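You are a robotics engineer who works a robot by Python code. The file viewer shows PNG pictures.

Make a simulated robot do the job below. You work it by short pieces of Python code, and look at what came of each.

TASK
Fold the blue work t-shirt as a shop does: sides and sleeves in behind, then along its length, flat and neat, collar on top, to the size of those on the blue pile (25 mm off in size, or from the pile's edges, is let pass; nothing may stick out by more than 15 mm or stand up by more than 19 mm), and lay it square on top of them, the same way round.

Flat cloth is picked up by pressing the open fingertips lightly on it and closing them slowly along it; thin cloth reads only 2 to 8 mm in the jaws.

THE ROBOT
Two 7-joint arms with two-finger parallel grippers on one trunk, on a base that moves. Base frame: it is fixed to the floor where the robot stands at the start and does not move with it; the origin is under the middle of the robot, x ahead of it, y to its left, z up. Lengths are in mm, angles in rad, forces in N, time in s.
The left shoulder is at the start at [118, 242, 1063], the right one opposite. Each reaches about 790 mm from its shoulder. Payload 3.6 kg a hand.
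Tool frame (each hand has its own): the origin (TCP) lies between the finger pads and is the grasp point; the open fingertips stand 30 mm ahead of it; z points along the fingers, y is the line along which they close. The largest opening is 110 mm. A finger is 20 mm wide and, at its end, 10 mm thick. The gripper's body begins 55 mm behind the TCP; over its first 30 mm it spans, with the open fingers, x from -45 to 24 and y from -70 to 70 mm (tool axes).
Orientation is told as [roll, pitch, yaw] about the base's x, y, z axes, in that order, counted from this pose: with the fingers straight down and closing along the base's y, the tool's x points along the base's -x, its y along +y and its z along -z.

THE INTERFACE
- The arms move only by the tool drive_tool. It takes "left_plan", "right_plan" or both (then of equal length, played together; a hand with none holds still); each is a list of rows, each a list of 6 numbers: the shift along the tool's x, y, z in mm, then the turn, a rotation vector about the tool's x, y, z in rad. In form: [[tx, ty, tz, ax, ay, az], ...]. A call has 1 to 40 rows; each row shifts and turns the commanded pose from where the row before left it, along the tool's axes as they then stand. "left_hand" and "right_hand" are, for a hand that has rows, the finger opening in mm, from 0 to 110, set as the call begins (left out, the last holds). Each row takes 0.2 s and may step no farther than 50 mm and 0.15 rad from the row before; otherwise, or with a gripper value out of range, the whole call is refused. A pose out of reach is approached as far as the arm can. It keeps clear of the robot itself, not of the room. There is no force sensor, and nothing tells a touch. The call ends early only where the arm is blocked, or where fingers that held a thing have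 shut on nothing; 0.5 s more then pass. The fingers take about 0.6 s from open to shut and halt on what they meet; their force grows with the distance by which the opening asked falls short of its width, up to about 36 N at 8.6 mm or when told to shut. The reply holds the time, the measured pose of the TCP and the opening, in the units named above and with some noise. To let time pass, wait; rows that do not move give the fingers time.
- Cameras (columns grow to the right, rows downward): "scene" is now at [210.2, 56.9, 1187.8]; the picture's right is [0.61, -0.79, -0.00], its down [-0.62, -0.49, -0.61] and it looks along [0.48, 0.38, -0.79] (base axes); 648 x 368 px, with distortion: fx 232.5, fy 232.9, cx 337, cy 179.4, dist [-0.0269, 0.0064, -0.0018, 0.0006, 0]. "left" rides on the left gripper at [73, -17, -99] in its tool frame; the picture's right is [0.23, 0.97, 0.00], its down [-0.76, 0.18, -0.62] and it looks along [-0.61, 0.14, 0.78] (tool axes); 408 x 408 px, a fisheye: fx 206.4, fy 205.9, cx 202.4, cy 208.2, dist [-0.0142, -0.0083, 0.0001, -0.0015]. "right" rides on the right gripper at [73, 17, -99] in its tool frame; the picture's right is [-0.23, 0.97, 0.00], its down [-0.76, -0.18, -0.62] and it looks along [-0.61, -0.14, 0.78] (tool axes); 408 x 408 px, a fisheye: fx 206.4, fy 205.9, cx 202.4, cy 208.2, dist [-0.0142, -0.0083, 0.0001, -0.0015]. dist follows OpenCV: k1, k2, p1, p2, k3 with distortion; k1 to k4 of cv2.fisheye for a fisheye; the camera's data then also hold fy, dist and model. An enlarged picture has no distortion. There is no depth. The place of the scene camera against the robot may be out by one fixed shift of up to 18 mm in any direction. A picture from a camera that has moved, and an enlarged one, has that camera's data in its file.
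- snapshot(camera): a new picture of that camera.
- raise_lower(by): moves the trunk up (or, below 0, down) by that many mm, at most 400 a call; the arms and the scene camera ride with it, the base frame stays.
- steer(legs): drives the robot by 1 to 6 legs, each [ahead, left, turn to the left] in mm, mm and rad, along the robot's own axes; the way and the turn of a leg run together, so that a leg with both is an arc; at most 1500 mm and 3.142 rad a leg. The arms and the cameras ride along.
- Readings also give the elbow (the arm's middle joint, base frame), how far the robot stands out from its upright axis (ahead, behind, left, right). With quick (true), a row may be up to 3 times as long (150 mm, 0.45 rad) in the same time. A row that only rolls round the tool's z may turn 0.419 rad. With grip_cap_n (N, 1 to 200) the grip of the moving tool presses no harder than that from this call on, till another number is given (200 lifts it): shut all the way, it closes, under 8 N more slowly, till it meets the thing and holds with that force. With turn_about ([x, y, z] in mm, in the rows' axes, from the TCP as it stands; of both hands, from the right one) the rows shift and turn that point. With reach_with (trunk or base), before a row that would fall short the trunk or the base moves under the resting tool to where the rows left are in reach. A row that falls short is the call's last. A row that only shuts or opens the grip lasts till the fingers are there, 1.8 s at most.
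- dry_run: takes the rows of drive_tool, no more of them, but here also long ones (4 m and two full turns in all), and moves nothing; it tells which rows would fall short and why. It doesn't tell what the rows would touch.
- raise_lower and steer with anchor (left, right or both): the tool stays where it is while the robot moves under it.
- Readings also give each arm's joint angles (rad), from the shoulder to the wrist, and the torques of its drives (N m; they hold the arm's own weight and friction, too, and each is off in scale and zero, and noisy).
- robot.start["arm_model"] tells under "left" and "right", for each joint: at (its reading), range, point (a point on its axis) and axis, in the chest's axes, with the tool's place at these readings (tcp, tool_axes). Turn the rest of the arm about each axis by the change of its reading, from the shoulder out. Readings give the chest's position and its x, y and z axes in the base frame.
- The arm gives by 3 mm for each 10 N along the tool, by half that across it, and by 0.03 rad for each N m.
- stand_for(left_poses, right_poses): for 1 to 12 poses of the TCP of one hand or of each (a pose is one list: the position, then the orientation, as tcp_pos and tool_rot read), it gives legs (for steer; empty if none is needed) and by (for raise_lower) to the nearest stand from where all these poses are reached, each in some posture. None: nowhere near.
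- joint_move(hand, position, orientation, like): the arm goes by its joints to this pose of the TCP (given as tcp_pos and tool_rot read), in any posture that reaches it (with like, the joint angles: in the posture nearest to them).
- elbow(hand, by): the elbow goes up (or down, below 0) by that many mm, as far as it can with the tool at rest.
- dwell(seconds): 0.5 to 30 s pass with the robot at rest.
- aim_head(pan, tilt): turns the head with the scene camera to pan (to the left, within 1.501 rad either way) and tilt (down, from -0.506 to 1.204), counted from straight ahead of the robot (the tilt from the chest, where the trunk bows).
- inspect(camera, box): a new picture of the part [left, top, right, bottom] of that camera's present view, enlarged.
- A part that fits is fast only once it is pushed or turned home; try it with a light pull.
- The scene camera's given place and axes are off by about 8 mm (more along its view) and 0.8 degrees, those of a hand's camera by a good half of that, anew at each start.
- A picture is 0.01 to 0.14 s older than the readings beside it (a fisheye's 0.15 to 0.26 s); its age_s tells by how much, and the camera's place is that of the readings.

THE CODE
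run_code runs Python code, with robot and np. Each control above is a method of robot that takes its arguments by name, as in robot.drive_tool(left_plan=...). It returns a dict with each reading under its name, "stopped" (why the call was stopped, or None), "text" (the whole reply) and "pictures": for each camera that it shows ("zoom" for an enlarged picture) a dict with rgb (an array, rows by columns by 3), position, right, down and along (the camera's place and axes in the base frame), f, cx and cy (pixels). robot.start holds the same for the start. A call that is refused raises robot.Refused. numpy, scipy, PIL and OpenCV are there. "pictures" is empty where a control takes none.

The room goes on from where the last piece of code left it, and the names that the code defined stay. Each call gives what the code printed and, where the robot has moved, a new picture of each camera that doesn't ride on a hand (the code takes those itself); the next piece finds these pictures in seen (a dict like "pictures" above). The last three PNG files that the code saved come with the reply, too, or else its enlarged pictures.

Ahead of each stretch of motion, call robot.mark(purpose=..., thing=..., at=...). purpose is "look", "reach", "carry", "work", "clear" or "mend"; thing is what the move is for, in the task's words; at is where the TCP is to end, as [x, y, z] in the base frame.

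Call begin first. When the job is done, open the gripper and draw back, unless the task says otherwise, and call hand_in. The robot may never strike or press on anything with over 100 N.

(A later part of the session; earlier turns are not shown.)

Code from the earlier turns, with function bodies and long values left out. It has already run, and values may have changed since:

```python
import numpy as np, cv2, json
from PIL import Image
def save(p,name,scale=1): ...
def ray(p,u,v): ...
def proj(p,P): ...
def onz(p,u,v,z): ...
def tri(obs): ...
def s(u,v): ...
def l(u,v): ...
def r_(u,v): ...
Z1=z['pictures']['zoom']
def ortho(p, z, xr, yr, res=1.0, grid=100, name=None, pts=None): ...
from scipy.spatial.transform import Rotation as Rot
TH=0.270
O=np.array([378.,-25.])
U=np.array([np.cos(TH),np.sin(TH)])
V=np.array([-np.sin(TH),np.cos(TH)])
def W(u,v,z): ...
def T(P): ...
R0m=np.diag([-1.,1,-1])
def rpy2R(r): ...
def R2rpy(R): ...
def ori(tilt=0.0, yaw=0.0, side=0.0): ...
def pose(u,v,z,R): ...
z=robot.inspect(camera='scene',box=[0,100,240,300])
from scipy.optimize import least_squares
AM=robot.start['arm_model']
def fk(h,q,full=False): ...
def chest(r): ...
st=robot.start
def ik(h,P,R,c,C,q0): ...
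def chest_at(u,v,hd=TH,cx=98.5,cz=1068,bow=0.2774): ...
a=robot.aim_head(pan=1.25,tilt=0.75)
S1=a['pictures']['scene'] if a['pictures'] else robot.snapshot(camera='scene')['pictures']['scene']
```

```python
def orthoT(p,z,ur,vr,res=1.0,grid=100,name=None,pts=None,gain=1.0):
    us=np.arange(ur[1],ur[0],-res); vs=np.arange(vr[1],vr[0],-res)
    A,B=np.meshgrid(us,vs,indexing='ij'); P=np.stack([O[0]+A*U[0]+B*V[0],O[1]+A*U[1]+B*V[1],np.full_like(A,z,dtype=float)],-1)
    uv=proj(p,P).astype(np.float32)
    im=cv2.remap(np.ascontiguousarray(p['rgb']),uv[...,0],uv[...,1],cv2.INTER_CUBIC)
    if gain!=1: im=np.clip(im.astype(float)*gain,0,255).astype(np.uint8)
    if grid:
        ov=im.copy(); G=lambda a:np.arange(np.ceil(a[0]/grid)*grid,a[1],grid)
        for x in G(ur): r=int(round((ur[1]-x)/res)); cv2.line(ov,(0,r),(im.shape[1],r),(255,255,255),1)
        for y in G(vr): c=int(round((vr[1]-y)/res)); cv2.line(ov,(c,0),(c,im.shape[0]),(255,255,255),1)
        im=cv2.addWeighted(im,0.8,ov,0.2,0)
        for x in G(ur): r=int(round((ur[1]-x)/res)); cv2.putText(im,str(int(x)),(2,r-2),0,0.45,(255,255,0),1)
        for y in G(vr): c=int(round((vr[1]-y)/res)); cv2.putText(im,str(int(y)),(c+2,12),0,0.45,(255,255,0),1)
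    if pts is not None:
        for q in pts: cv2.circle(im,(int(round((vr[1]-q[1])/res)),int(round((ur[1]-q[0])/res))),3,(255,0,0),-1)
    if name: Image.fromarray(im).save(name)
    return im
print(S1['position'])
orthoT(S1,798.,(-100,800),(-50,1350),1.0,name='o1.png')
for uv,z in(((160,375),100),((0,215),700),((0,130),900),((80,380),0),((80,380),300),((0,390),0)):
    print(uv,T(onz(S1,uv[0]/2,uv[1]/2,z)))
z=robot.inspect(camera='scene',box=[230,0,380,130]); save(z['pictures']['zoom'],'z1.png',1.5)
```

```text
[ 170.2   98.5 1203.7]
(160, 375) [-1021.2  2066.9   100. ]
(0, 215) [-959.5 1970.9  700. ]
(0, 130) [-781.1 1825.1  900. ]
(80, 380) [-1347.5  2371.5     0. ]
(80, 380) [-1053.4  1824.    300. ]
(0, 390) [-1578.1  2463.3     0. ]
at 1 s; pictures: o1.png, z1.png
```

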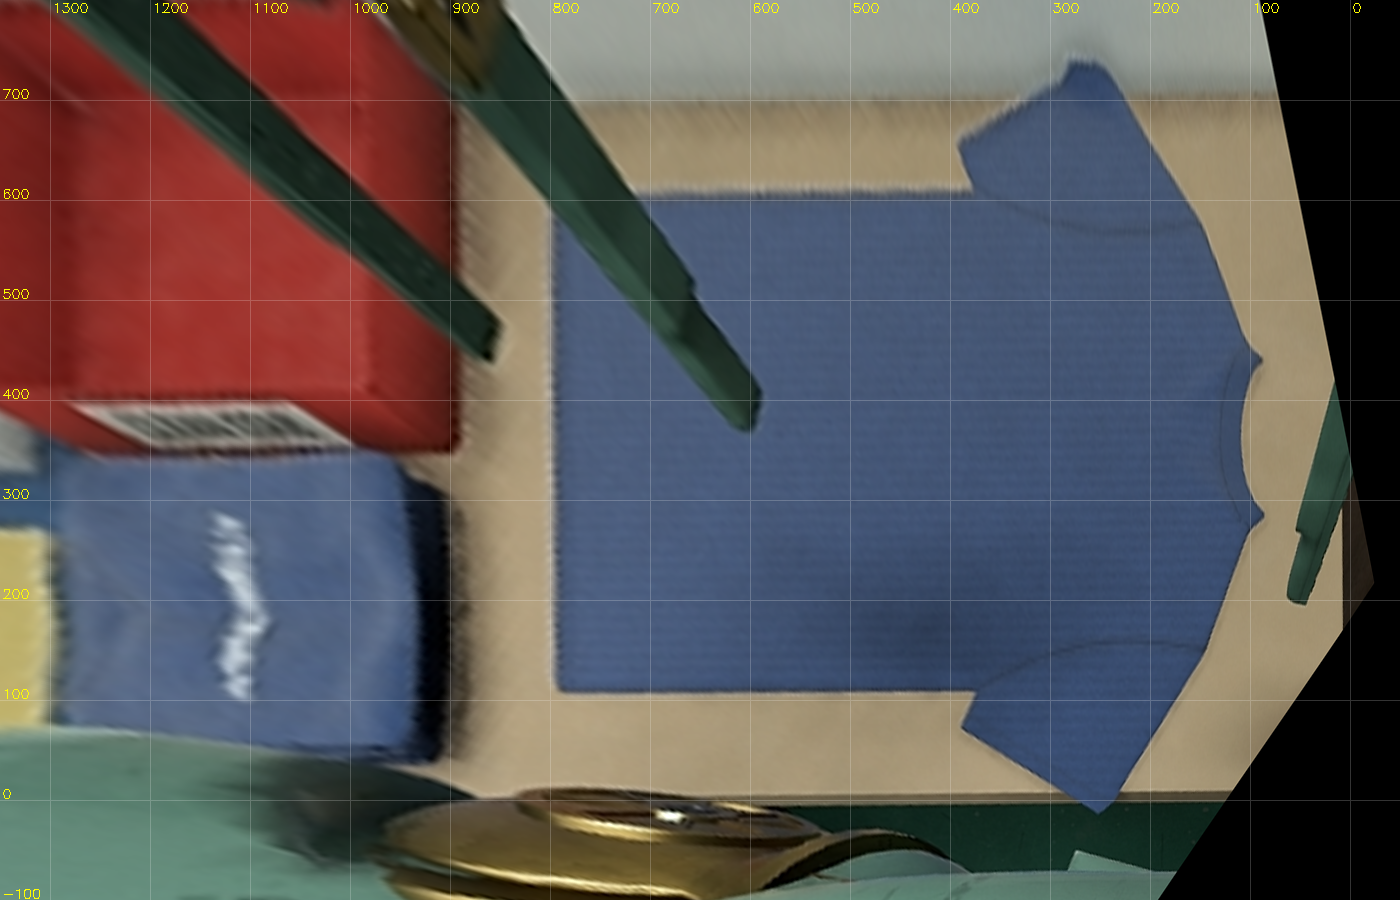

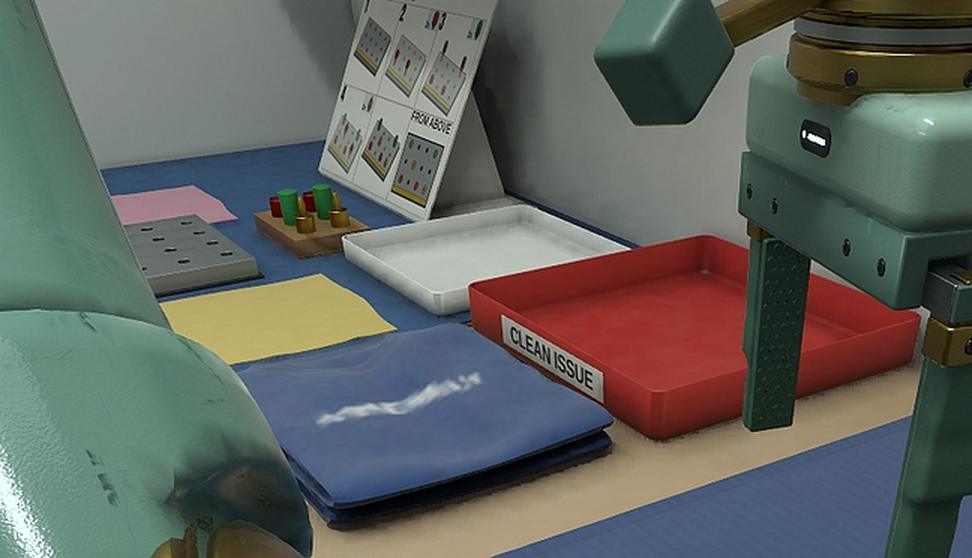

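```python
cur=a
def leg_to(r,u,v,hd=TH):
    x,y,h=r['robot x, y, heading']; d=W(u,v,0)[:2]-np.array([x,y]); t=hd-h
    d=np.array([[np.cos(h),np.sin(h)],[-np.sin(h),np.cos(h)]])@d
    if abs(t)>1e-4:
        M=np.array([[np.sin(t),-(1-np.cos(t))],[1-np.cos(t),np.sin(t)]])/t; d=np.linalg.solve(M,d)
    return [float(d[0]),float(d[1]),float(t)]
def show(r):
    x,y,h=r['robot x, y, heading']
    print('t',r['time_s'],'stop',r['stopped'],'base',T([x,y,0])[:2],round(h-TH,3),'chest',T(r['chest position']),'bow',round(float(np.arcsin(-r['chest axes'][0][2])),3))
    for k in('left','right'):
        R=rpy2R(r[k+'_tool_rot']); P=np.array(r[k+'_tcp_pos'])
        print(' ',k,'tcp',T(P),'tip',T(P+30*R[:,2]),'rot',np.round(Rot.from_matrix(Rot.from_euler('z',-TH).as_matrix()@R@R0m.T).as_euler('xyz'),3),'gap',r[k+'_finger_gap'],'q',np.round(r[k+'_joint angles'],2),'tq',r[k+'_joint torques'])
lg=leg_to(cur,-385,500); print(lg)
robot.mark(purpose="reach",thing="blue work t-shirt",at=list(map(float,W(113,750,828))))
cur=robot.steer(legs=[lg]); show(cur)
cur=robot.raise_lower(by=200); show(cur); print(cur['text'])
```

```text
[-77.762007605325, 368.00462790294335, 0.266]
t 4.5 stop None base [-384.6  500.8] -0.014 chest [-283.7  499.4 1068. ] bow 0.278
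  left tcp [ -26.7  893.4 1056.4] tip [ -26.6  893.4 1026.4] rot [ 0.002 -0.002 -0.008] gap 110.1 q [ 0.65  2.28 -0.12  2.16  2.83 -1.76  0.92] tq [2.65, 9.48, 6.68, -4.4, 0.0, -0.04, -0.03]
  right tcp [ -32.8  509.4 1043.3] tip [ -32.9  509.3 1013.3] rot [-0.005  0.002 -0.017] gap 110.1 q [ 2.27  0.18 -1.37  1.95 -1.76  2.04 -1.98] tq [12.67, 3.51, 5.06, -2.47, -0.06, 0.0, 0.08]
t 7.5 stop None base [-384.6  500.8] -0.014 chest [-351.7  501.  1268.4] bow 0.085
  left tcp [ -26.6  893.6 1255.7] tip [ -26.5  893.6 1225.7] rot [ 0.    -0.003 -0.008] gap 110.1 q [ 0.13  2.4  -0.01  1.97  2.83 -1.57  0.74] tq [4.79, 9.35, 6.51, -4.87, 0.06, -0.05, -0.07]
  right tcp [ -33.2  509.9 1242.4] tip [ -33.3  509.7 1212.4] rot [-0.009  0.003 -0.017] gap 110.1 q [ 2.21  0.19 -1.62  1.76 -1.62  1.87 -2.19] tq [14.87, 2.99, 5.2, -3.39, 0.02, 0.1, 0.04]
time_s: 7.5
left_tcp_pos: [114.0, 829.1, 1255.7]
left_tool_rot: [0.0, -0.003, 0.262]
left_finger_gap: 110.1
left_joint angles: [0.126, 2.398, -0.007, 1.967, 2.829, -1.567, 0.737]
left_joint torques: [4.79, 9.35, 6.51, -4.87, 0.06, -0.05, -0.07]
left_elbow: [-172.0, 812.0, 1498.0]
right_tcp_pos: [210.0, 457.6, 1242.4]
right_tool_rot: [-0.009, 0.003, 0.253]
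right_finger_gap: 110.1
right_joint angles: [2.206, 0.19, -1.62, 1.759, -1.62, 1.868, -2.19]
right_joint torques: [14.87, 2.99, 5.2, -3.39, 0.02, 0.1, 0.04]
right_elbow: [251.0, 172.0, 1428.9]
trunk travel left (down, up): [-381.0, 382.0]
robot x, y, heading: [-126.3, 355.1, 0.256]
stands out: [410.0, 310.0, 530.0, 320.0]
chest position: [-94.6, 364.0, 1268.4]
chest axes: [[0.964, 0.2518, -0.0848], [-0.2527, 0.9675, -0.0002], [0.082, 0.0216, 0.9964]]
head pan, tilt: [1.25, 0.752]
at 8 s; pictures: scene
```

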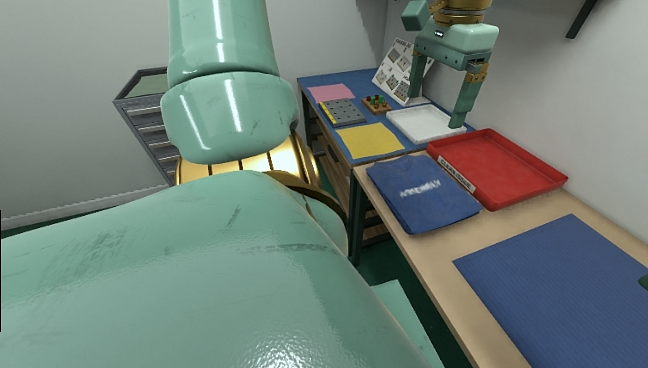

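```python
def snap(c): return robot.snapshot(camera=c)['pictures'][c]
def zoom(c,box): return robot.inspect(camera=c,box=box)['pictures']['zoom']
S2=snap('scene'); L2=snap('left'); R2=snap('right')
Z2=zoom('scene',[345,135,505,245]); save(Z2,'z1.png',2)
save(L2,'l.png',2)
orthoT(L2,798.,(-100,800),(-50,1350),1.0,name='o1.png')
print(T(S2['position']),T(L2['position']))
```

```text
[-298.6  598.4 1409.4] [-100.1  876.2 1353.8]
at 8 s; pictures: z1.png, l.png, o1.png
```

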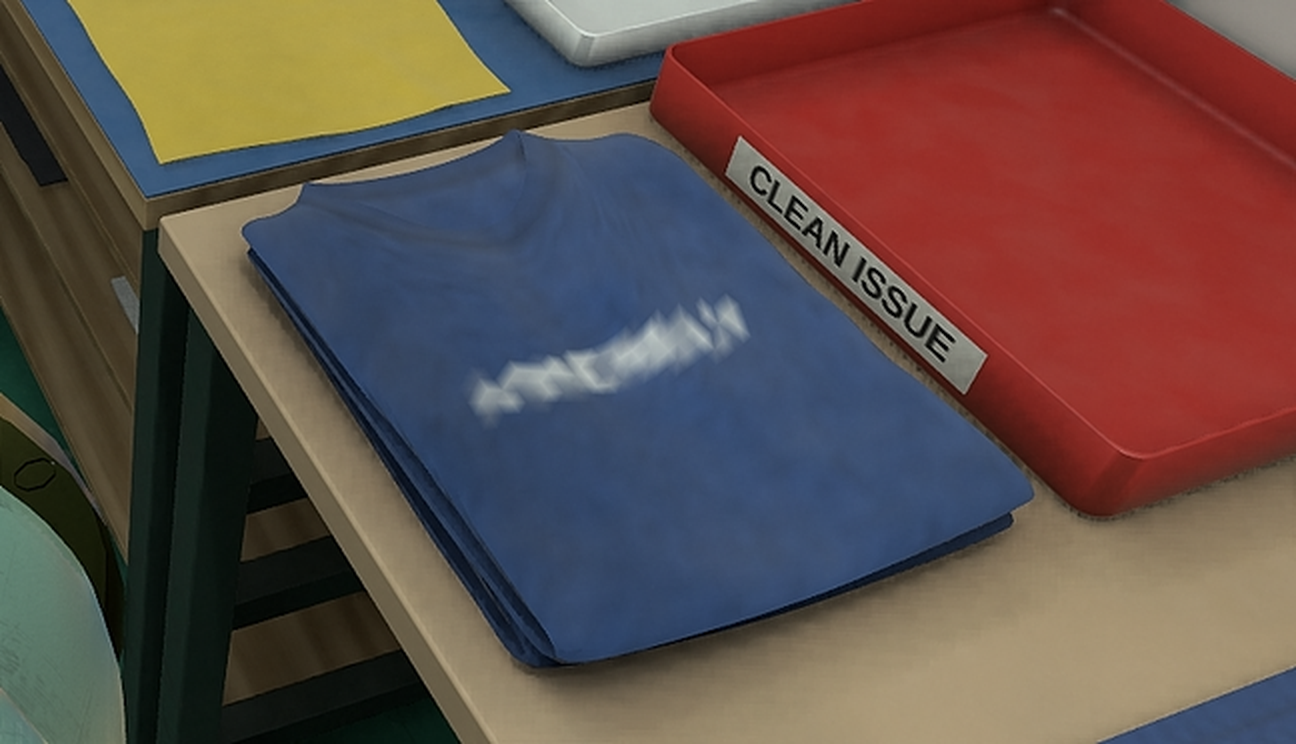

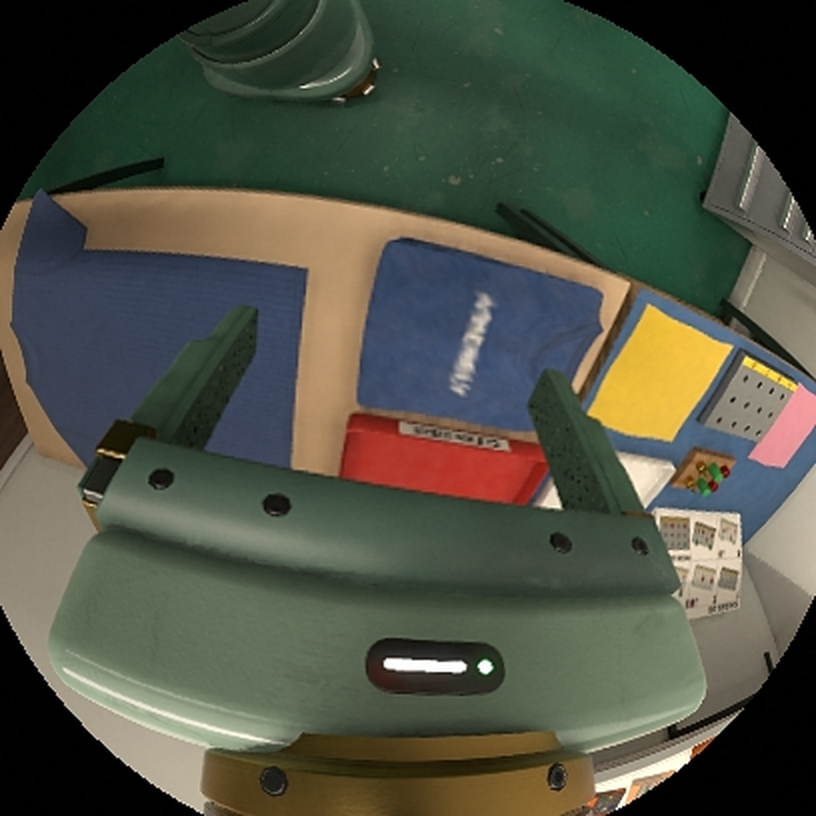

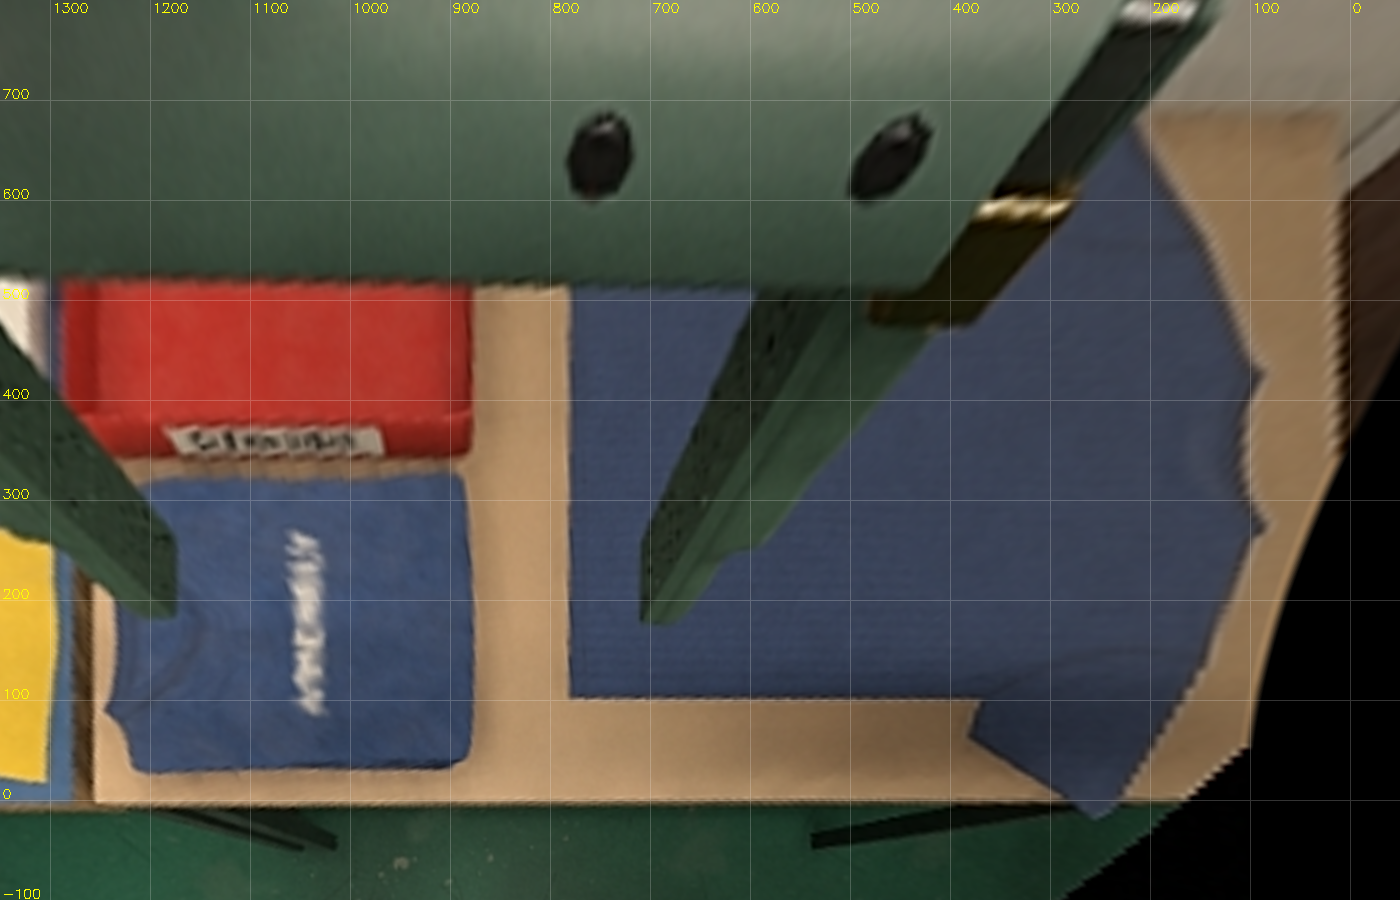

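```python
def px(p,u,v,k=2.): return (p,(u+.5)/k-.5,(v+.5)/k-.5)
ZL=zoom('left',[165,105,325,235]); save(ZL,'z2.png',3); print(ZL['rgb'].shape)
pts={'collar near tip':[px(Z2,304,184),px(L2,602,331),],
 'near -v corner':[px(Z2,562,662),px(L2,392,241),px(Z1,300,301,1)],
 'far -v corner':[px(Z2,1033,492),px(L2,358,404),px(Z1,598,124,1)],
 'near +v corner':[px(Z2,243,231),px(L2,600,289),px(Z1,25,210,1)],
 'table corner':[px(Z2,160,217),px(L2,630,280)],
 'hem':[px(L2,308,268),l(733,271)],
 'sleeve low':[px(L2,87,230),l(361,203)],
 'hemS':[px(S2,453,261,1),s(360,314),px(S1,607,263)]}
for k,o in pts.items():
    X,e=tri(o); print(k,T(X),e)
orthoT(Z2,825.,(-50,400),(800,1300),0.5,grid=50,name='o1.png')
orthoT(ZL,825.,(-50,400),(800,1300),0.5,grid=50,name='o2.png')
```

```text
(408, 408, 3)
collar near tip [  77.4 1222.   834.4] [1.8 1.8]
near -v corner [ 38.9 890.7 822.2] [4.8 4.2 2.4]
far -v corner [307.9 894.2 823.2] [7.3 4.6 3.5]
near +v corner [  24.8 1195.3  827.1] [6.1 6.3 4.5]
table corner [ -10.4 1235.1  824. ] [0.5 0.5]
hem [101.9 781.1 795.9] [0.6 0.6]
sleeve low [ 66.6 377.7 793.5] [1.7 1.7]
hemS [114.3 791.1 793.5] [2.3 3.4 2.5]
at 8 s; pictures: z2.png, o1.png, o2.png
```

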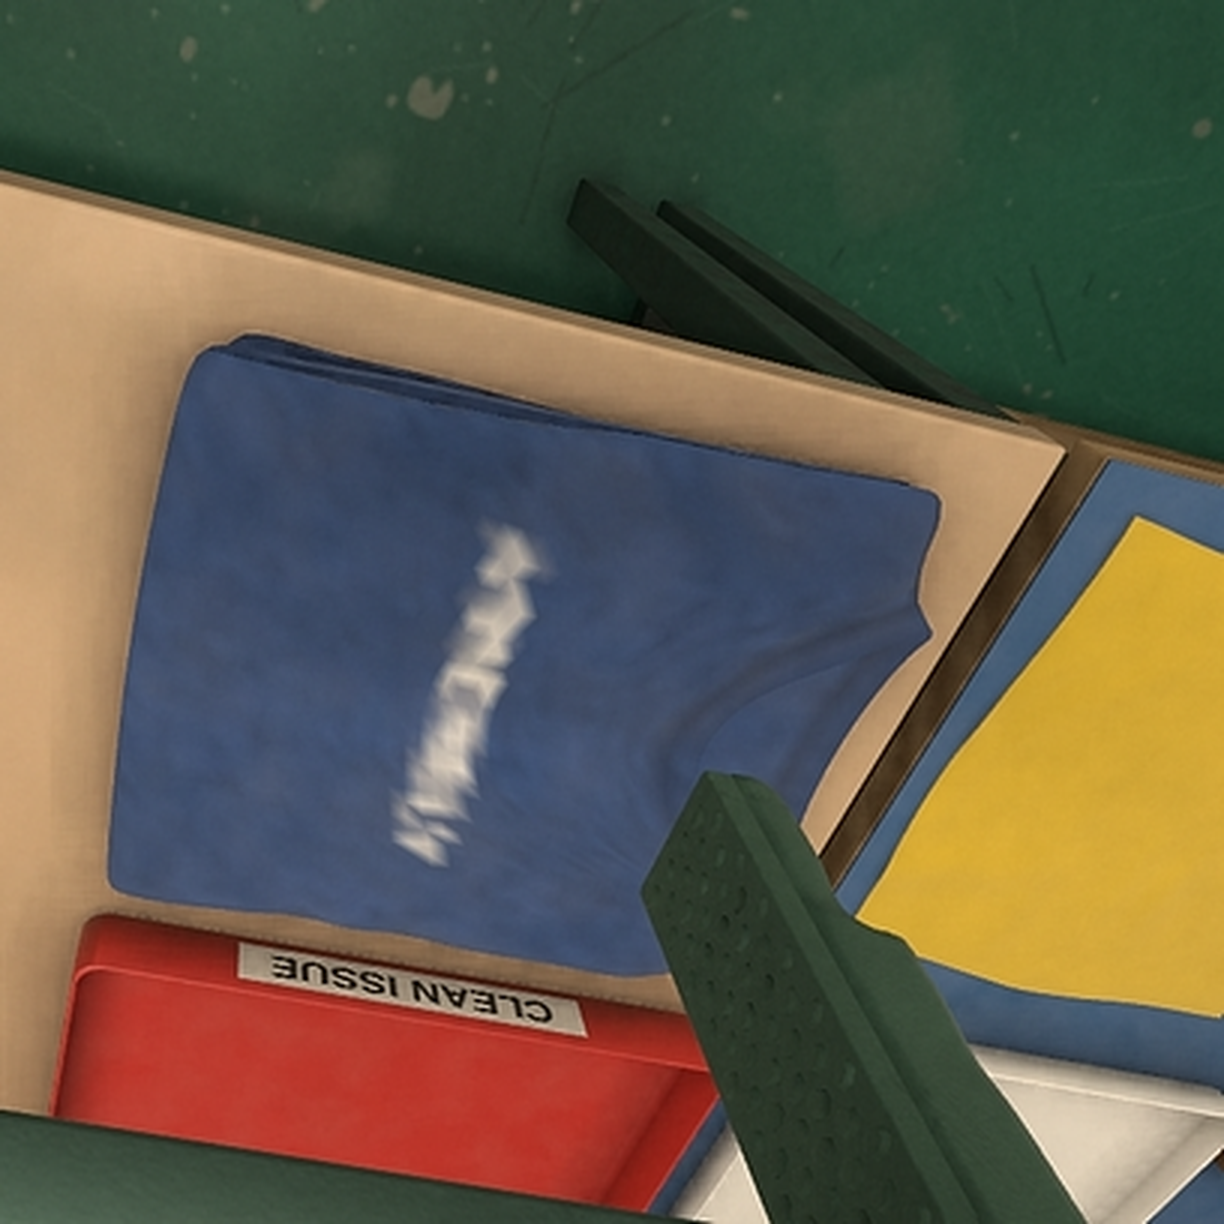

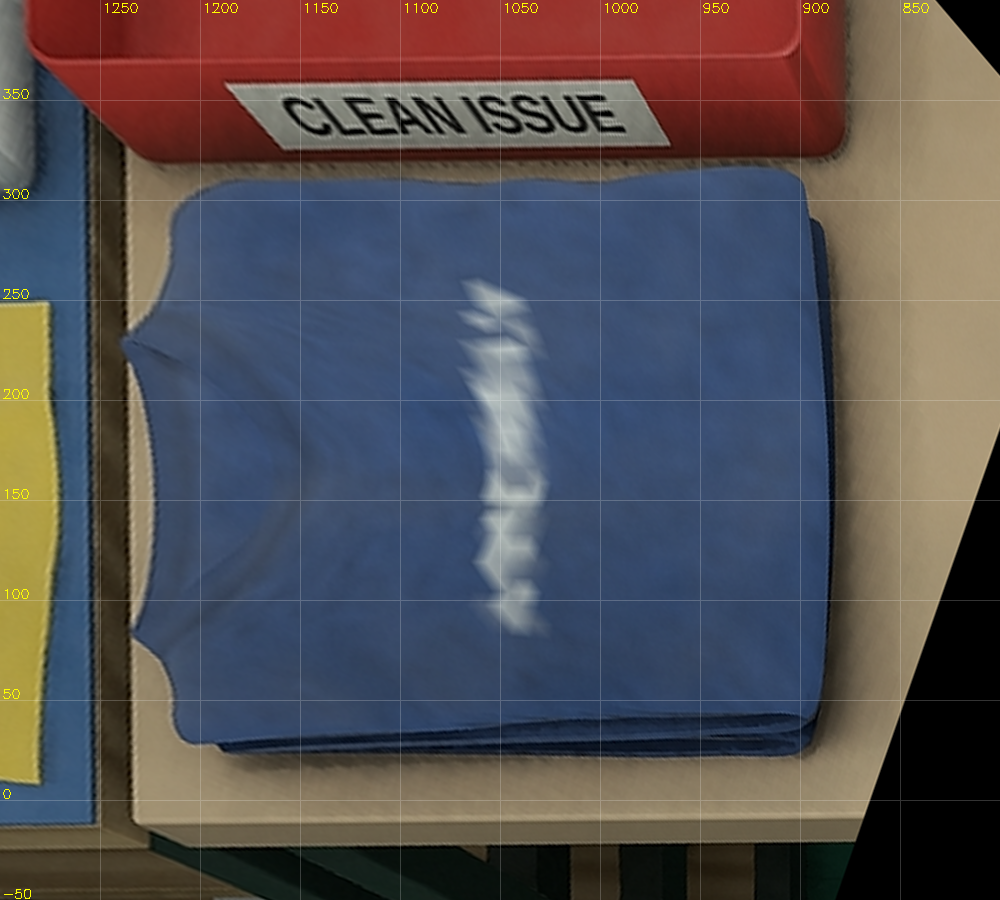

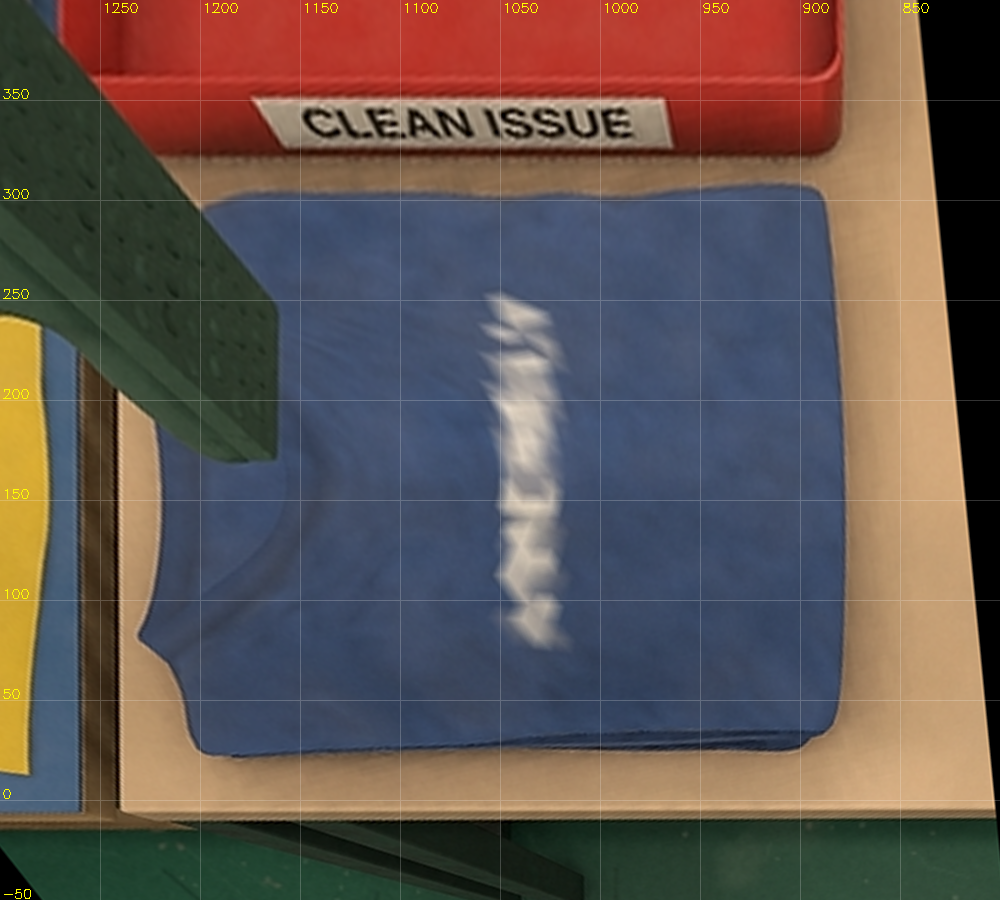

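```python
from scipy.spatial.transform import Slerp
CMD={}
def sync(r,hands=('left','right')):
    for h in hands: CMD[h]=(np.array(r[h+'_tcp_pos'],float),rpy2R(r[h+'_tool_rot']))
def tip(u,v,z,R): return (W(u,v,z)-30*R[:,2],R)
def interp(a,b,n,ease=True):
    sl=Slerp([0,1],Rot.from_matrix([a[1],b[1]])); out=[]
    for i in range(1,n+1):
        t=i/n
        if ease: t=0.5*t+0.5*(0.5-0.5*np.cos(np.pi*t))
        out.append((a[0]+(b[0]-a[0])*t,sl(t).as_matrix()))
    return out
def rows(start,poses):
    P,R=start; out=[]
    for P2,R2_ in poses:
        out.append([float(x) for x in np.r_[R.T@(P2-P),Rot.from_matrix(R.T@R2_).as_rotvec()]]); P,R=P2,R2_
    return out
def nsteps(a,b,mm=35,rad=0.11):
    return max(1,int(np.ceil(max(np.linalg.norm(a[0]-b[0])/mm,Rot.from_matrix(a[1].T@b[1]).magnitude()/rad))))
LOG=[]
def drive(L=None,R=None,lh=None,rh=None,dry=False,quiet=False,**kw):
    global cur
    args=dict(kw)
    if L is not None: args['left_plan']=rows(CMD['left'],L)
    if R is not None: args['right_plan']=rows(CMD['right'],R)
    if dry:
        a=robot.dry_run(**args); print(a['text']); return a
    if lh is not None: args['left_hand']=lh
    if rh is not None: args['right_hand']=rh
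    a=robot.drive_tool(**args); cur=a; LOG.append({k:v for k,v in a.items() if k!='pictures'})
    if L is not None: CMD['left']=L[-1]
    if R is not None: CMD['right']=R[-1]
    if not quiet or a['stopped']:
        show(a)
        if a['stopped']: print(a['text'])
    for h in('left','right'):
        e=np.array(a[h+'_tcp_pos'])-CMD[h][0]
        if np.linalg.norm(e)>4: print('  OFF',h,e.round(1))
    return a
def goto(L=None,R=None,n=None,mm=35,**kw):
    if n is None: n=max([nsteps(CMD[h],t,mm) for h,t in(('left',L),('right',R)) if t is not None])
    return drive(interp(CMD['left'],L,n) if L is not None else None, interp(CMD['right'],R,n) if R is not None else None,**kw)
sync(cur)
Rv=ori(0)
tl=tip(112,750,825,Rv); tr=tip(12,258,825,Rv)
n=16
Lp=interp(CMD['left'],tl,n); Rp=interp(CMD['right'],tr,n)
a=drive(Lp,Rp,dry=True)
Lp2=Lp+interp(tl,tip(112,750,797,Rv),1)+interp(tip(112,750,797,Rv),tip(-68,730,825,Rv),6)+interp(tip(-68,730,825,Rv),tip(27,730,880,ori(-0.4)),8)
Rp2=Rp+interp(tr,tip(12,258,797,Rv),1)+interp(tip(12,258,797,Rv),tip(-168,258,835,Rv),6)+interp(tip(-168,258,835,Rv),tip(27,258,970,ori(-0.4)),8)
a=drive(Lp2,Rp2,dry=True)
```

```text
left hand would fall short: row 13, 14, 15, 16 (row 13: joint 1, 2 at its end (1 is at the shoulder); short by 16.0 mm and 0.0 rad; another posture of the arm reaches the last pose; with reach_with the robot looks for a place from which the rows are in reach)
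left hand would fall short: row 13, 14, 15, 16, 17 (row 13: joint 1, 2 at its end (1 is at the shoulder); short by 16.0 mm and 0.0 rad; another posture of the arm reaches the last pose; with reach_with the robot looks for a place from which the rows are in reach)
at 8 s; pictures: scene
```

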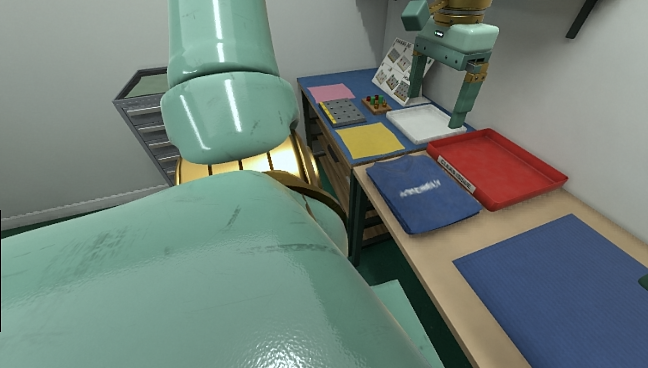

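```python
def axang(a,t):
    K=np.array([[0,-a[2],a[1]],[a[2],0,-a[0]],[-a[1],a[0],0]]); return np.eye(3)+np.sin(t)*K+(1-np.cos(t))*K@K
AMn={h:dict(ax=[np.array(a)/np.linalg.norm(a) for a in AM[h]['axis']],pt=np.array(AM[h]['point']),at=np.array(AM[h]['at']),rg=np.array(AM[h]['range']),tcp=np.array(AM[h]['tcp']),Rt=Rot.from_matrix(np.array(AM[h]['tool_axes']).T).as_matrix()) for h in AM}
def fkj(h,q):
    m=AMn[h]; R=np.eye(3); t=np.zeros(3); pts=[]; axs=[]
    for i in range(7):
        p=m['pt'][i]; pts.append(R@p+t); axs.append(R@m['ax'][i]); Ri=axang(m['ax'][i],q[i]-m['at'][i]); t=t+R@(p-Ri@p); R=R@Ri
    P=R@m['tcp']+t; axs=np.array(axs); pts=np.array(pts)
    J=np.r_[np.cross(axs,P-pts).T,200*axs.T]
    return P,R@m['Rt'],J,pts
def ik2(h,P,R,c,C,q0,it=60,k=0.05):
    m=AMn[h]; Pc=C.T@(P-c); Rc=C.T@R; q=np.array(q0,float); lo,hi=m['rg'].T; mid=(lo+hi)/2; half=(hi-lo)/2
    for i in range(it):
        p,r,J,pts=fkj(h,q); e=np.r_[Pc-p,200*Rot.from_matrix(Rc@r.T).as_rotvec()]
        Jp=J.T@np.linalg.inv(J@J.T+100*np.eye(6)); dq=Jp@e
        g=-((q-mid)/half)**5; N=np.eye(7)-np.linalg.pinv(J)@J
        if i<it-10: dq=dq+k*N@g*3
        s_=np.abs(dq).max(); dq=dq*min(1,0.3/max(s_,1e-9)); q=np.clip(q+dq,lo+.02,hi-.02)
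    p,r,J,pts=fkj(h,q); e=np.r_[Pc-p,200*Rot.from_matrix(Rc@r.T).as_rotvec()]
    return q,np.linalg.norm(e),c+C@pts[3],np.minimum(q-lo,hi-q).min()
c,C=chest(cur); rng=np.random.default_rng(0)
for h,t in(('left',tl),('right',tr)):
    sols=[]
    for i in range(40):
        q0=rng.uniform(*AMn[h]['rg'].T); q,e,el,mg=ik2(h,t[0],t[1],c,C,q0,it=90)
        if e<1 and not any(np.abs(q-s_[0]).max()<0.3 for s_ in sols): sols.append((q,el,mg))
    for q,el,mg in sols: print(h,q.round(2),T(el),round(mg,2))
q=np.array(cur['right_joint angles'])
for P,R in Rp2[::3]:
    q,e,el,mg=ik2('right',P,R,c,C,q,it=20); print(q.round(2),round(e),T(el))
```

```text
left [ 1.45  0.66 -2.    1.42 -1.99  1.18 -2.63] [ -71.8  909.1 1201.8] 0.37
left [ 0.91  0.65 -1.11  1.42  1.54 -1.74  1.21] [-124.8  908.3 1096.8] 1.06
left [ 0.72  0.54 -0.76  1.42  1.43 -1.96  1.19] [-145.1  882.6 1055.5] 0.9
left [ 0.51  0.06 -0.03  1.42  0.94 -2.34  0.9 ] [-173.2  758.8  995.5] 0.47
left [ 0.55 -0.2   0.3   1.42  2.    2.28  2.06] [-167.4  686.4 1004.2] 0.2
left [ 1.16  0.71 -1.53  1.42  1.66 -1.47  1.2 ] [ -99.8  919.  1146.9] 1.03
right [ 0.23 -0.19  0.15  1.83  1.92  2.53  1.92] [-261.7  311.6  967. ] 0.21
right [ 1.65  0.69 -2.34  1.83 -2.08  0.97 -2.17] [ -85.1   72.2 1244.7] 0.23
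right [ 1.03  0.86 -1.5   1.83  1.52 -1.54  1.47] [-153.9   39.3 1137. ] 0.68
right [ 1.41  0.81 -2.    1.83 -2.27  1.23 -2.34] [-114.5   47.8 1198.7] 0.56
right [ 0.58  0.73 -0.89  1.83  1.47 -1.94  1.43] [-204.1   65.8 1058.2] 0.68
right [ 0.22 -0.07  0.05  1.83  0.96 -2.57  0.96] [-264.8  278.6  962.3] 0.29
[ 2.19  0.22 -1.64  1.8  -1.63  1.83 -2.17] 0 [ -67.7  215.4 1423. ]
[ 2.09  0.35 -1.73  1.96 -1.72  1.71 -2.11] 0 [ -59.5  176.1 1389.3]
[ 1.94  0.5  -1.88  2.08 -1.88  1.57 -2.09] 0 [ -60.6  128.3 1340.2]
[ 1.77  0.66 -2.02  2.08 -2.08  1.42 -2.14] 0 [ -75.3   85.7 1284.9]
[ 1.59  0.76 -2.07  1.96 -2.2   1.29 -2.23] 0 [ -95.5   60.  1237.1]
[ 1.46  0.79 -2.06  1.83 -2.24  1.18 -2.31] 0 [-109.5   50.8 1206.6]
[ 1.37  0.86 -2.07  1.97 -2.42  1.2  -2.17] 0 [-129.3   35.8 1190.9]
[ 1.26  1.03 -2.09  2.35 -2.77  1.38 -2.  ] 0 [-176.1    2.5 1183.5]
[ 1.35  1.04 -2.02  2.33 -2.53  1.44 -2.15] 0 [-1.7020e+02  1.2000e+00  1.2009e+03]
[ 1.59  0.9  -1.93  1.99 -2.01  1.59 -2.56] 0 [-124.1   29.2 1242.6]
[ 1.72  0.72 -1.96  1.61 -1.8   1.8  -2.9 ] 0 [ -85.2   70.9 1271.1]
at 8 s; pictures: none, as the robot has not moved
```

```python
c1,C1=chest(cur); c2,C2=chest_at(-215,500,cx=68,cz=1168,bow=0.18); c3,C3=chest_at(-215,500)
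seq=[('grasp',c1,C1,tip(12,258,797,Rv),tip(112,750,797,Rv)),('drag',c1,C1,tip(-168,258,835,Rv),tip(-68,730,825,Rv)),
('apex',c1,C1,tip(27,258,970,ori(-.45)),tip(27,730,880,ori(-.45))),('apex2',c2,C2,tip(27,258,970,ori(-.45)),tip(27,730,880,ori(-.45))),
('end',c2,C2,tip(205,258,805,ori(-.85)),tip(105,730,805,ori(-.85))),
('far',c3,C3,tip(505,258,797,ori(.3)),tip(402,750,797,ori(.0))),('apex',c3,C3,tip(307,258,970,ori(.6)),tip(307,730,880,ori(.5))),('end',c3,C3,tip(125,258,805,ori(.8)),tip(225,730,805,ori(.8)))]
for h,q0,k in(('right',[1.41,.81,-2,1.83,-2.27,1.23,-2.34],3),('right',[1.03,.86,-1.5,1.83,1.52,-1.54,1.47],3),('left',[1.05,.7,-1.35,1.42,1.6,-1.6,1.2],4)):
    q=np.array(q0); print(h)
    for s_ in seq:
        q,e,el,mg=ik2(h,*s_[k],s_[1],s_[2],q,it=60); print(' ',s_[0],q.round(2),round(e),T(el),round(mg,2))
```

```text
right
  grasp [ 1.36  0.77 -2.03  1.76 -2.27  1.16 -2.32] 0 [-110.7   56.8 1185.2] 0.54
  drag [ 1.14  1.08 -2.    2.41 -2.84  1.46 -2.03] 4 [-196.2   -5.2 1172.1] 0.02
  apex [ 1.72  0.68 -1.98  1.55 -1.76  1.83 -2.96] 0 [ -79.7   78.5 1271.3] 0.04
  apex2 [ 1.9   1.15 -1.72  2.48 -1.76  1.99 -2.47] 0 [  25.8  -14.3 1183.8] 0.03
  end [ 1.63  0.45 -2.16  1.1  -1.61  2.08 -2.98] 74 [ 159.4  144.1 1113.3] 0.02
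  far [ 1.93  0.5  -1.94  1.11 -1.88  1.25 -2.85] 0 [ 188.7  131.7 1075.8] 0.15
  apex [ 2.33  1.08 -1.77  2.32 -2.32  1.66 -2.37] 0 [  58.4   -3.  1137.8] 0.2
  end [ 2.76 -0.38 -2.55  2.49 -2.84  1.6   0.35] 297 [  95.4  389.4 1271.7] 0.02
right
  grasp [ 0.89  0.82 -1.37  1.76  1.44 -1.56  1.41] 0 [-166.3   48.8 1107.7] 0.76
  drag [ 0.55  1.11 -1.35  2.41  1.19 -1.7   1.82] 0 [-259.2   -8.4 1122.2] 0.1
  apex [ 1.52  0.72 -1.69  1.55  2.5  -2.06  1.51] 0 [ -88.5   70.  1230.3] 0.37
  apex2 [ 2.01  1.14 -1.84  2.48  2.67 -1.92  1.93] 0 [  25.6  -13.1 1197.9] 0.03
  end [ 1.45  0.52 -1.78  1.1   2.84 -2.34  1.45] 0 [ 142.9  128.8 1074.4] 0.03
  far [ 1.57  0.51 -1.23  1.11  1.61 -1.66  1.06] 0 [180.3 130.6 994.9] 0.91
  apex [ 1.99  1.08 -1.39  2.32  1.87 -1.89  1.83] 0 [  72.6   -3.2 1093. ] 0.19
  end [ 1.    1.83 -1.74  2.49  0.25 -1.65  2.07] 311 [-135.2  -51.1 1097.7] 0.02
left
  grasp [ 0.96  0.65 -1.26  1.34  1.53 -1.57  1.15] 0 [-117.2  904.7 1102.7] 1.05
  drag [ 0.75  0.97 -1.33  2.13  1.38 -1.67  1.69] 0 [-195.8  980.6 1113.3] 0.38
  apex [ 1.24  0.68 -1.53  1.44  2.25 -1.99  1.43] 0 [ -87.1  911.3 1161.4] 0.61
  apex2 [ 1.57  1.08 -1.74  2.43  2.29 -1.84  1.92] 0 [  41. 1003. 1129.] 0.09
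  end [ 1.41  0.74 -1.79  1.64  2.65 -2.07  1.57] 0 [ 104.8  931.6 1075.8] 0.21
  far [ 1.67  0.67 -1.43  1.37  2.05 -1.91  1.31] 0 [ 161.9  911.7 1020.3] 0.82
  apex [ 1.76  1.03 -1.44  2.3   1.67 -1.8   1.83] 0 [  86.4  994.7 1051.3] 0.22
  end [ 1.02  1.18 -1.29  2.49  0.79 -1.85  2.04] 86 [   6.  1019.2  961.4] 0.02
at 8 s; pictures: none, as the robot has not moved
```

```python
def jmove(h,t,like):
    global cur
    a=robot.joint_move(hand=h,position=list(map(float,t[0])),orientation=list(map(float,R2rpy(t[1]))),like=list(map(float,like))); cur=a; CMD[h]=t; show(a); return a
robot.mark(purpose="reach",thing="near hem corner of the blue work t-shirt",at=list(map(float,tl[0])))
cur=robot.aim_head(pan=0.0,tilt=0.85)
jmove('left',tip(112,750,890,Rv),[1.1,0.7,-1.35,1.5,1.6,-1.6,1.2])
robot.mark(purpose="reach",thing="near sleeve of the blue work t-shirt",at=list(map(float,tr[0])))
jmove('right',tip(12,258,890,Rv),[1.1,0.88,-1.45,1.9,1.5,-1.56,1.45])
S3=snap('scene'); L3=snap('left'); R3=snap('right')
save(L3,'l.png',2); save(R3,'r.png',2); save(S3,'s.png',2)
```

```text
t 12.7 stop None base [-384.7  500.9] -0.014 chest [-351.8  500.6 1267.1] bow 0.085
  left tcp [112.3 750.1 919.3] tip [112.2 750.1 889.3] rot [ 0.     0.002 -0.001] gap 110.1 q [ 1.17  0.76 -1.35  1.56  1.76 -1.73  1.33] tq [10.0, 2.9, 9.02, 1.89, 0.01, 0.07, -0.08]
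  right tcp [ -33.   510.3 1243.4] tip [ -33.1  510.  1213.4] rot [-0.009  0.003 -0.017] gap 110.1 q [ 2.21  0.19 -1.62  1.75 -1.62  1.87 -2.19] tq [13.88, 4.43, 4.86, -3.12, -0.07, 0.03, 0.1]
t 17.1 stop None base [-384.7  500.9] -0.014 chest [-351.6  500.7 1268. ] bow 0.085
  left tcp [112.6 750.2 919.5] tip [112.5 750.2 889.5] rot [0.    0.002 0.   ] gap 110.1 q [ 1.17  0.76 -1.35  1.56  1.76 -1.74  1.33] tq [10.36, 2.03, 8.7, 1.49, 0.01, 0.02, -0.04]
  right tcp [ 12.2 257.7 919.9] tip [ 12.1 257.6 889.9] rot [-0.002  0.002  0.   ] gap 110.1 q [ 1.1   0.91 -1.41  1.96  1.69 -1.74  1.57] tq [13.92, 3.95, 5.07, 2.78, 0.03, -0.01, 0.08]
at 17 s; pictures: scene, l.png, r.png, s.png
```

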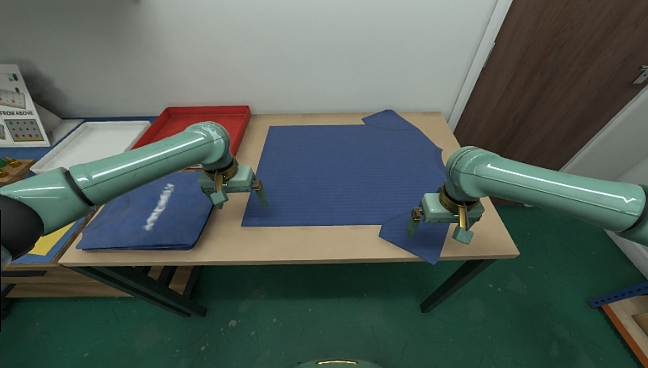

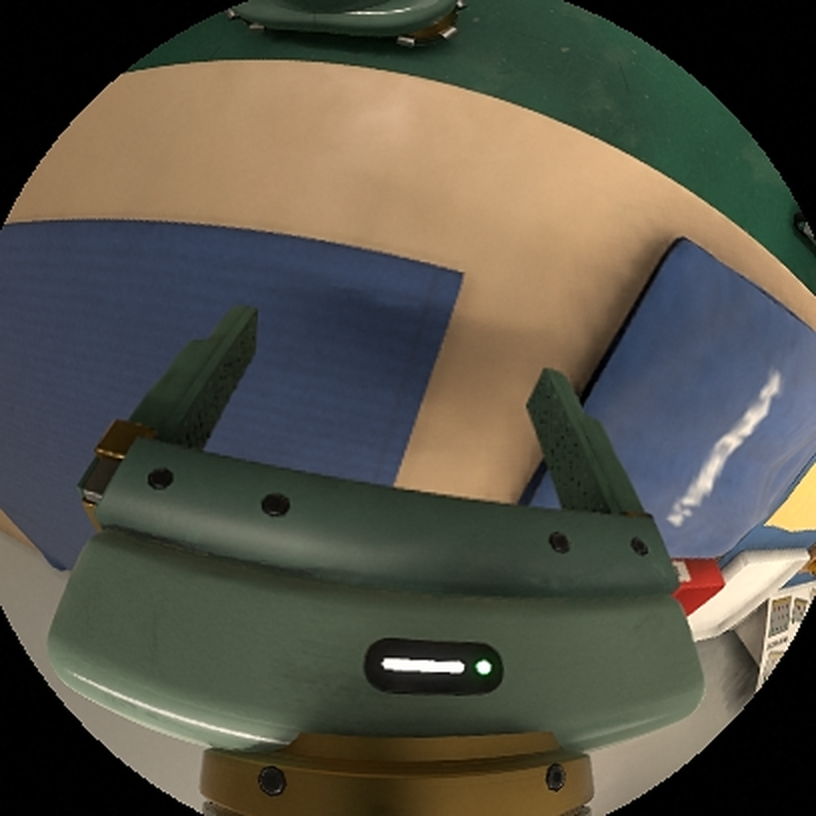

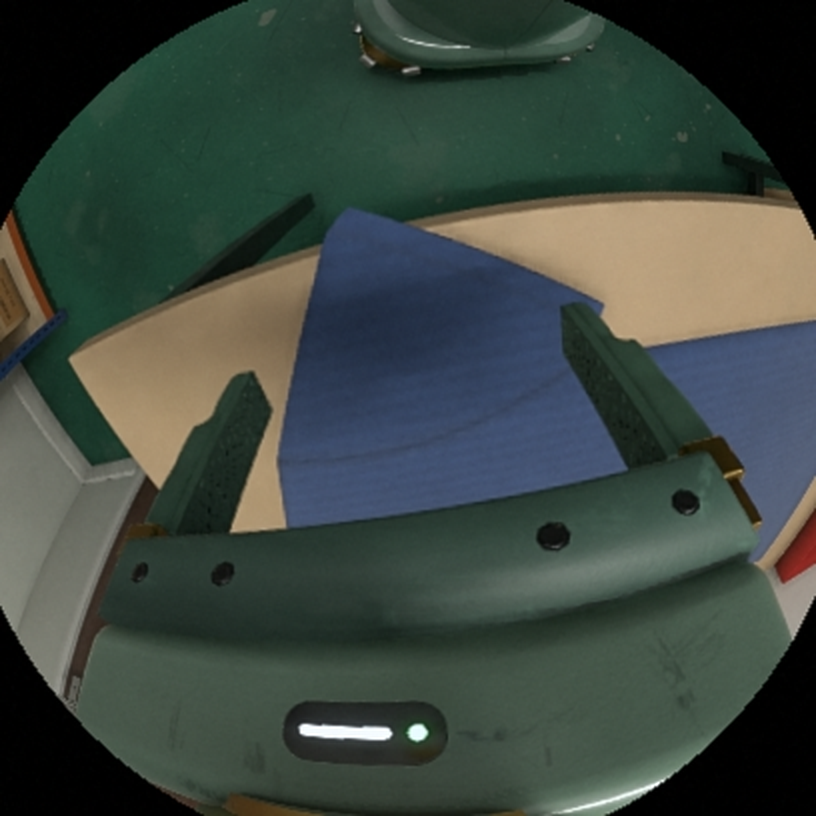

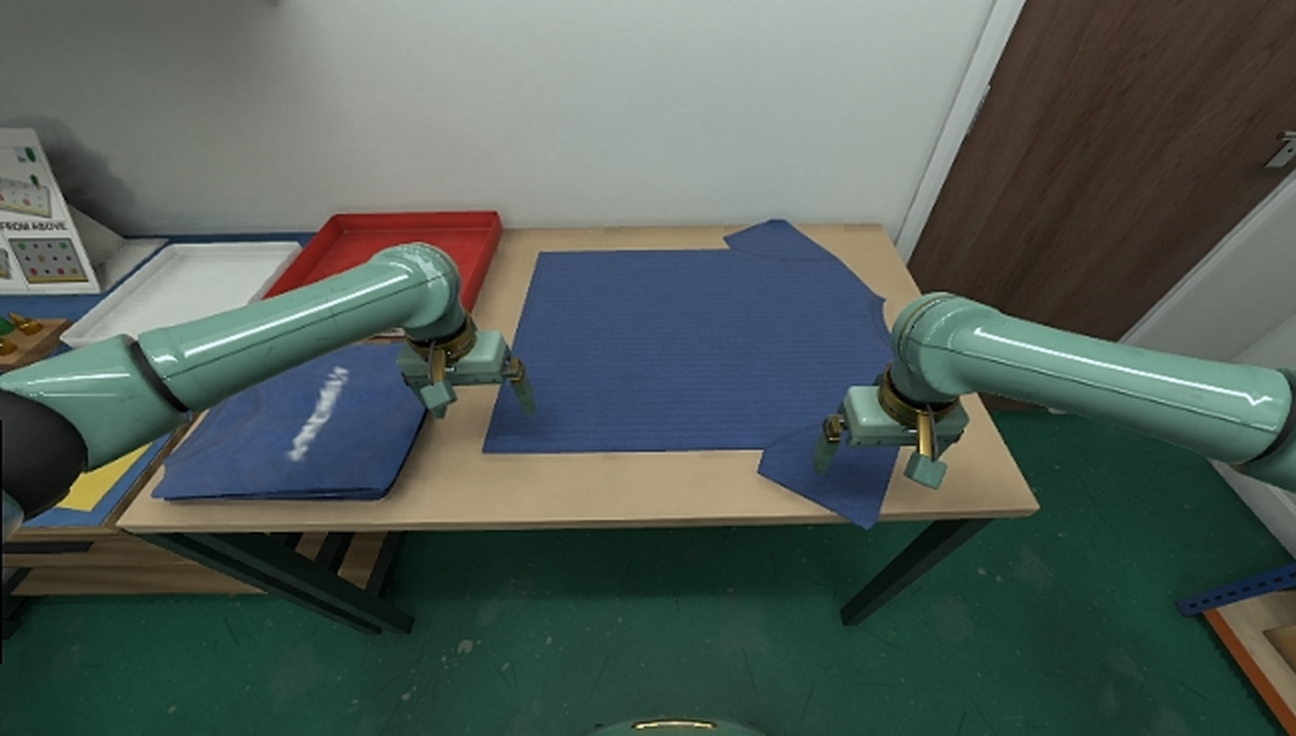

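```python
for k,o in {'hem':[px(L2,308,268),l(733,271),px(L3,464,272)],'hem2':[l(733,271),px(L3,464,272)],
 'cuff':[r_(737,188),px(R3,604,305)],'tcorner':[r_(362,268),px(R3,68,357)],'tip':[r_(607,137),px(R3,348,208)],'shoulder':[px(R3,279,461),l(147,309)]}.items():
    X,e=tri(o); print(k,T(X),e)
orthoT(L3,797.,(0,250),(600,900),0.4,grid=50,name='o1.png')
orthoT(R3,797.,(-50,200),(100,420),0.4,grid=50,name='o2.png')
orthoT(S3,797.,(-100,800),(-50,1350),1.0,name='o3.png')
# finger tip check in the cameras
for h,p in(('left',L3),('right',R3)):
    P=np.array(cur[h+'_tcp_pos']); R=rpy2R(cur[h+'_tool_rot'])
    print(h,[ (proj(p,P+R@np.array([x,y,30.]))*2+.5).round() for y in(-55,55) for x in(-10,10)])
```

```text
hem [102.1 781.1 796. ] [0.4 0.8 0.4]
hem2 [101.9 780.9 796. ] [0.6 0.6]
cuff [ 55.5 376.  796.5] [3.1 3.1]
tcorner [ -9.4  -3.7 806.4] [2.3 2.3]
tip [-29.6 237.2 801.4] [3.9 3.9]
shoulder [149.9 116.3 773.8] [2.6 2.6]
left [array([257., 355.]), array([259., 307.]), array([533., 408.]), array([553., 368.])]
right [array([278., 406.]), array([258., 365.]), array([555., 353.]), array([553., 305.])]
at 17 s; pictures: o1.png, o2.png, o3.png
```

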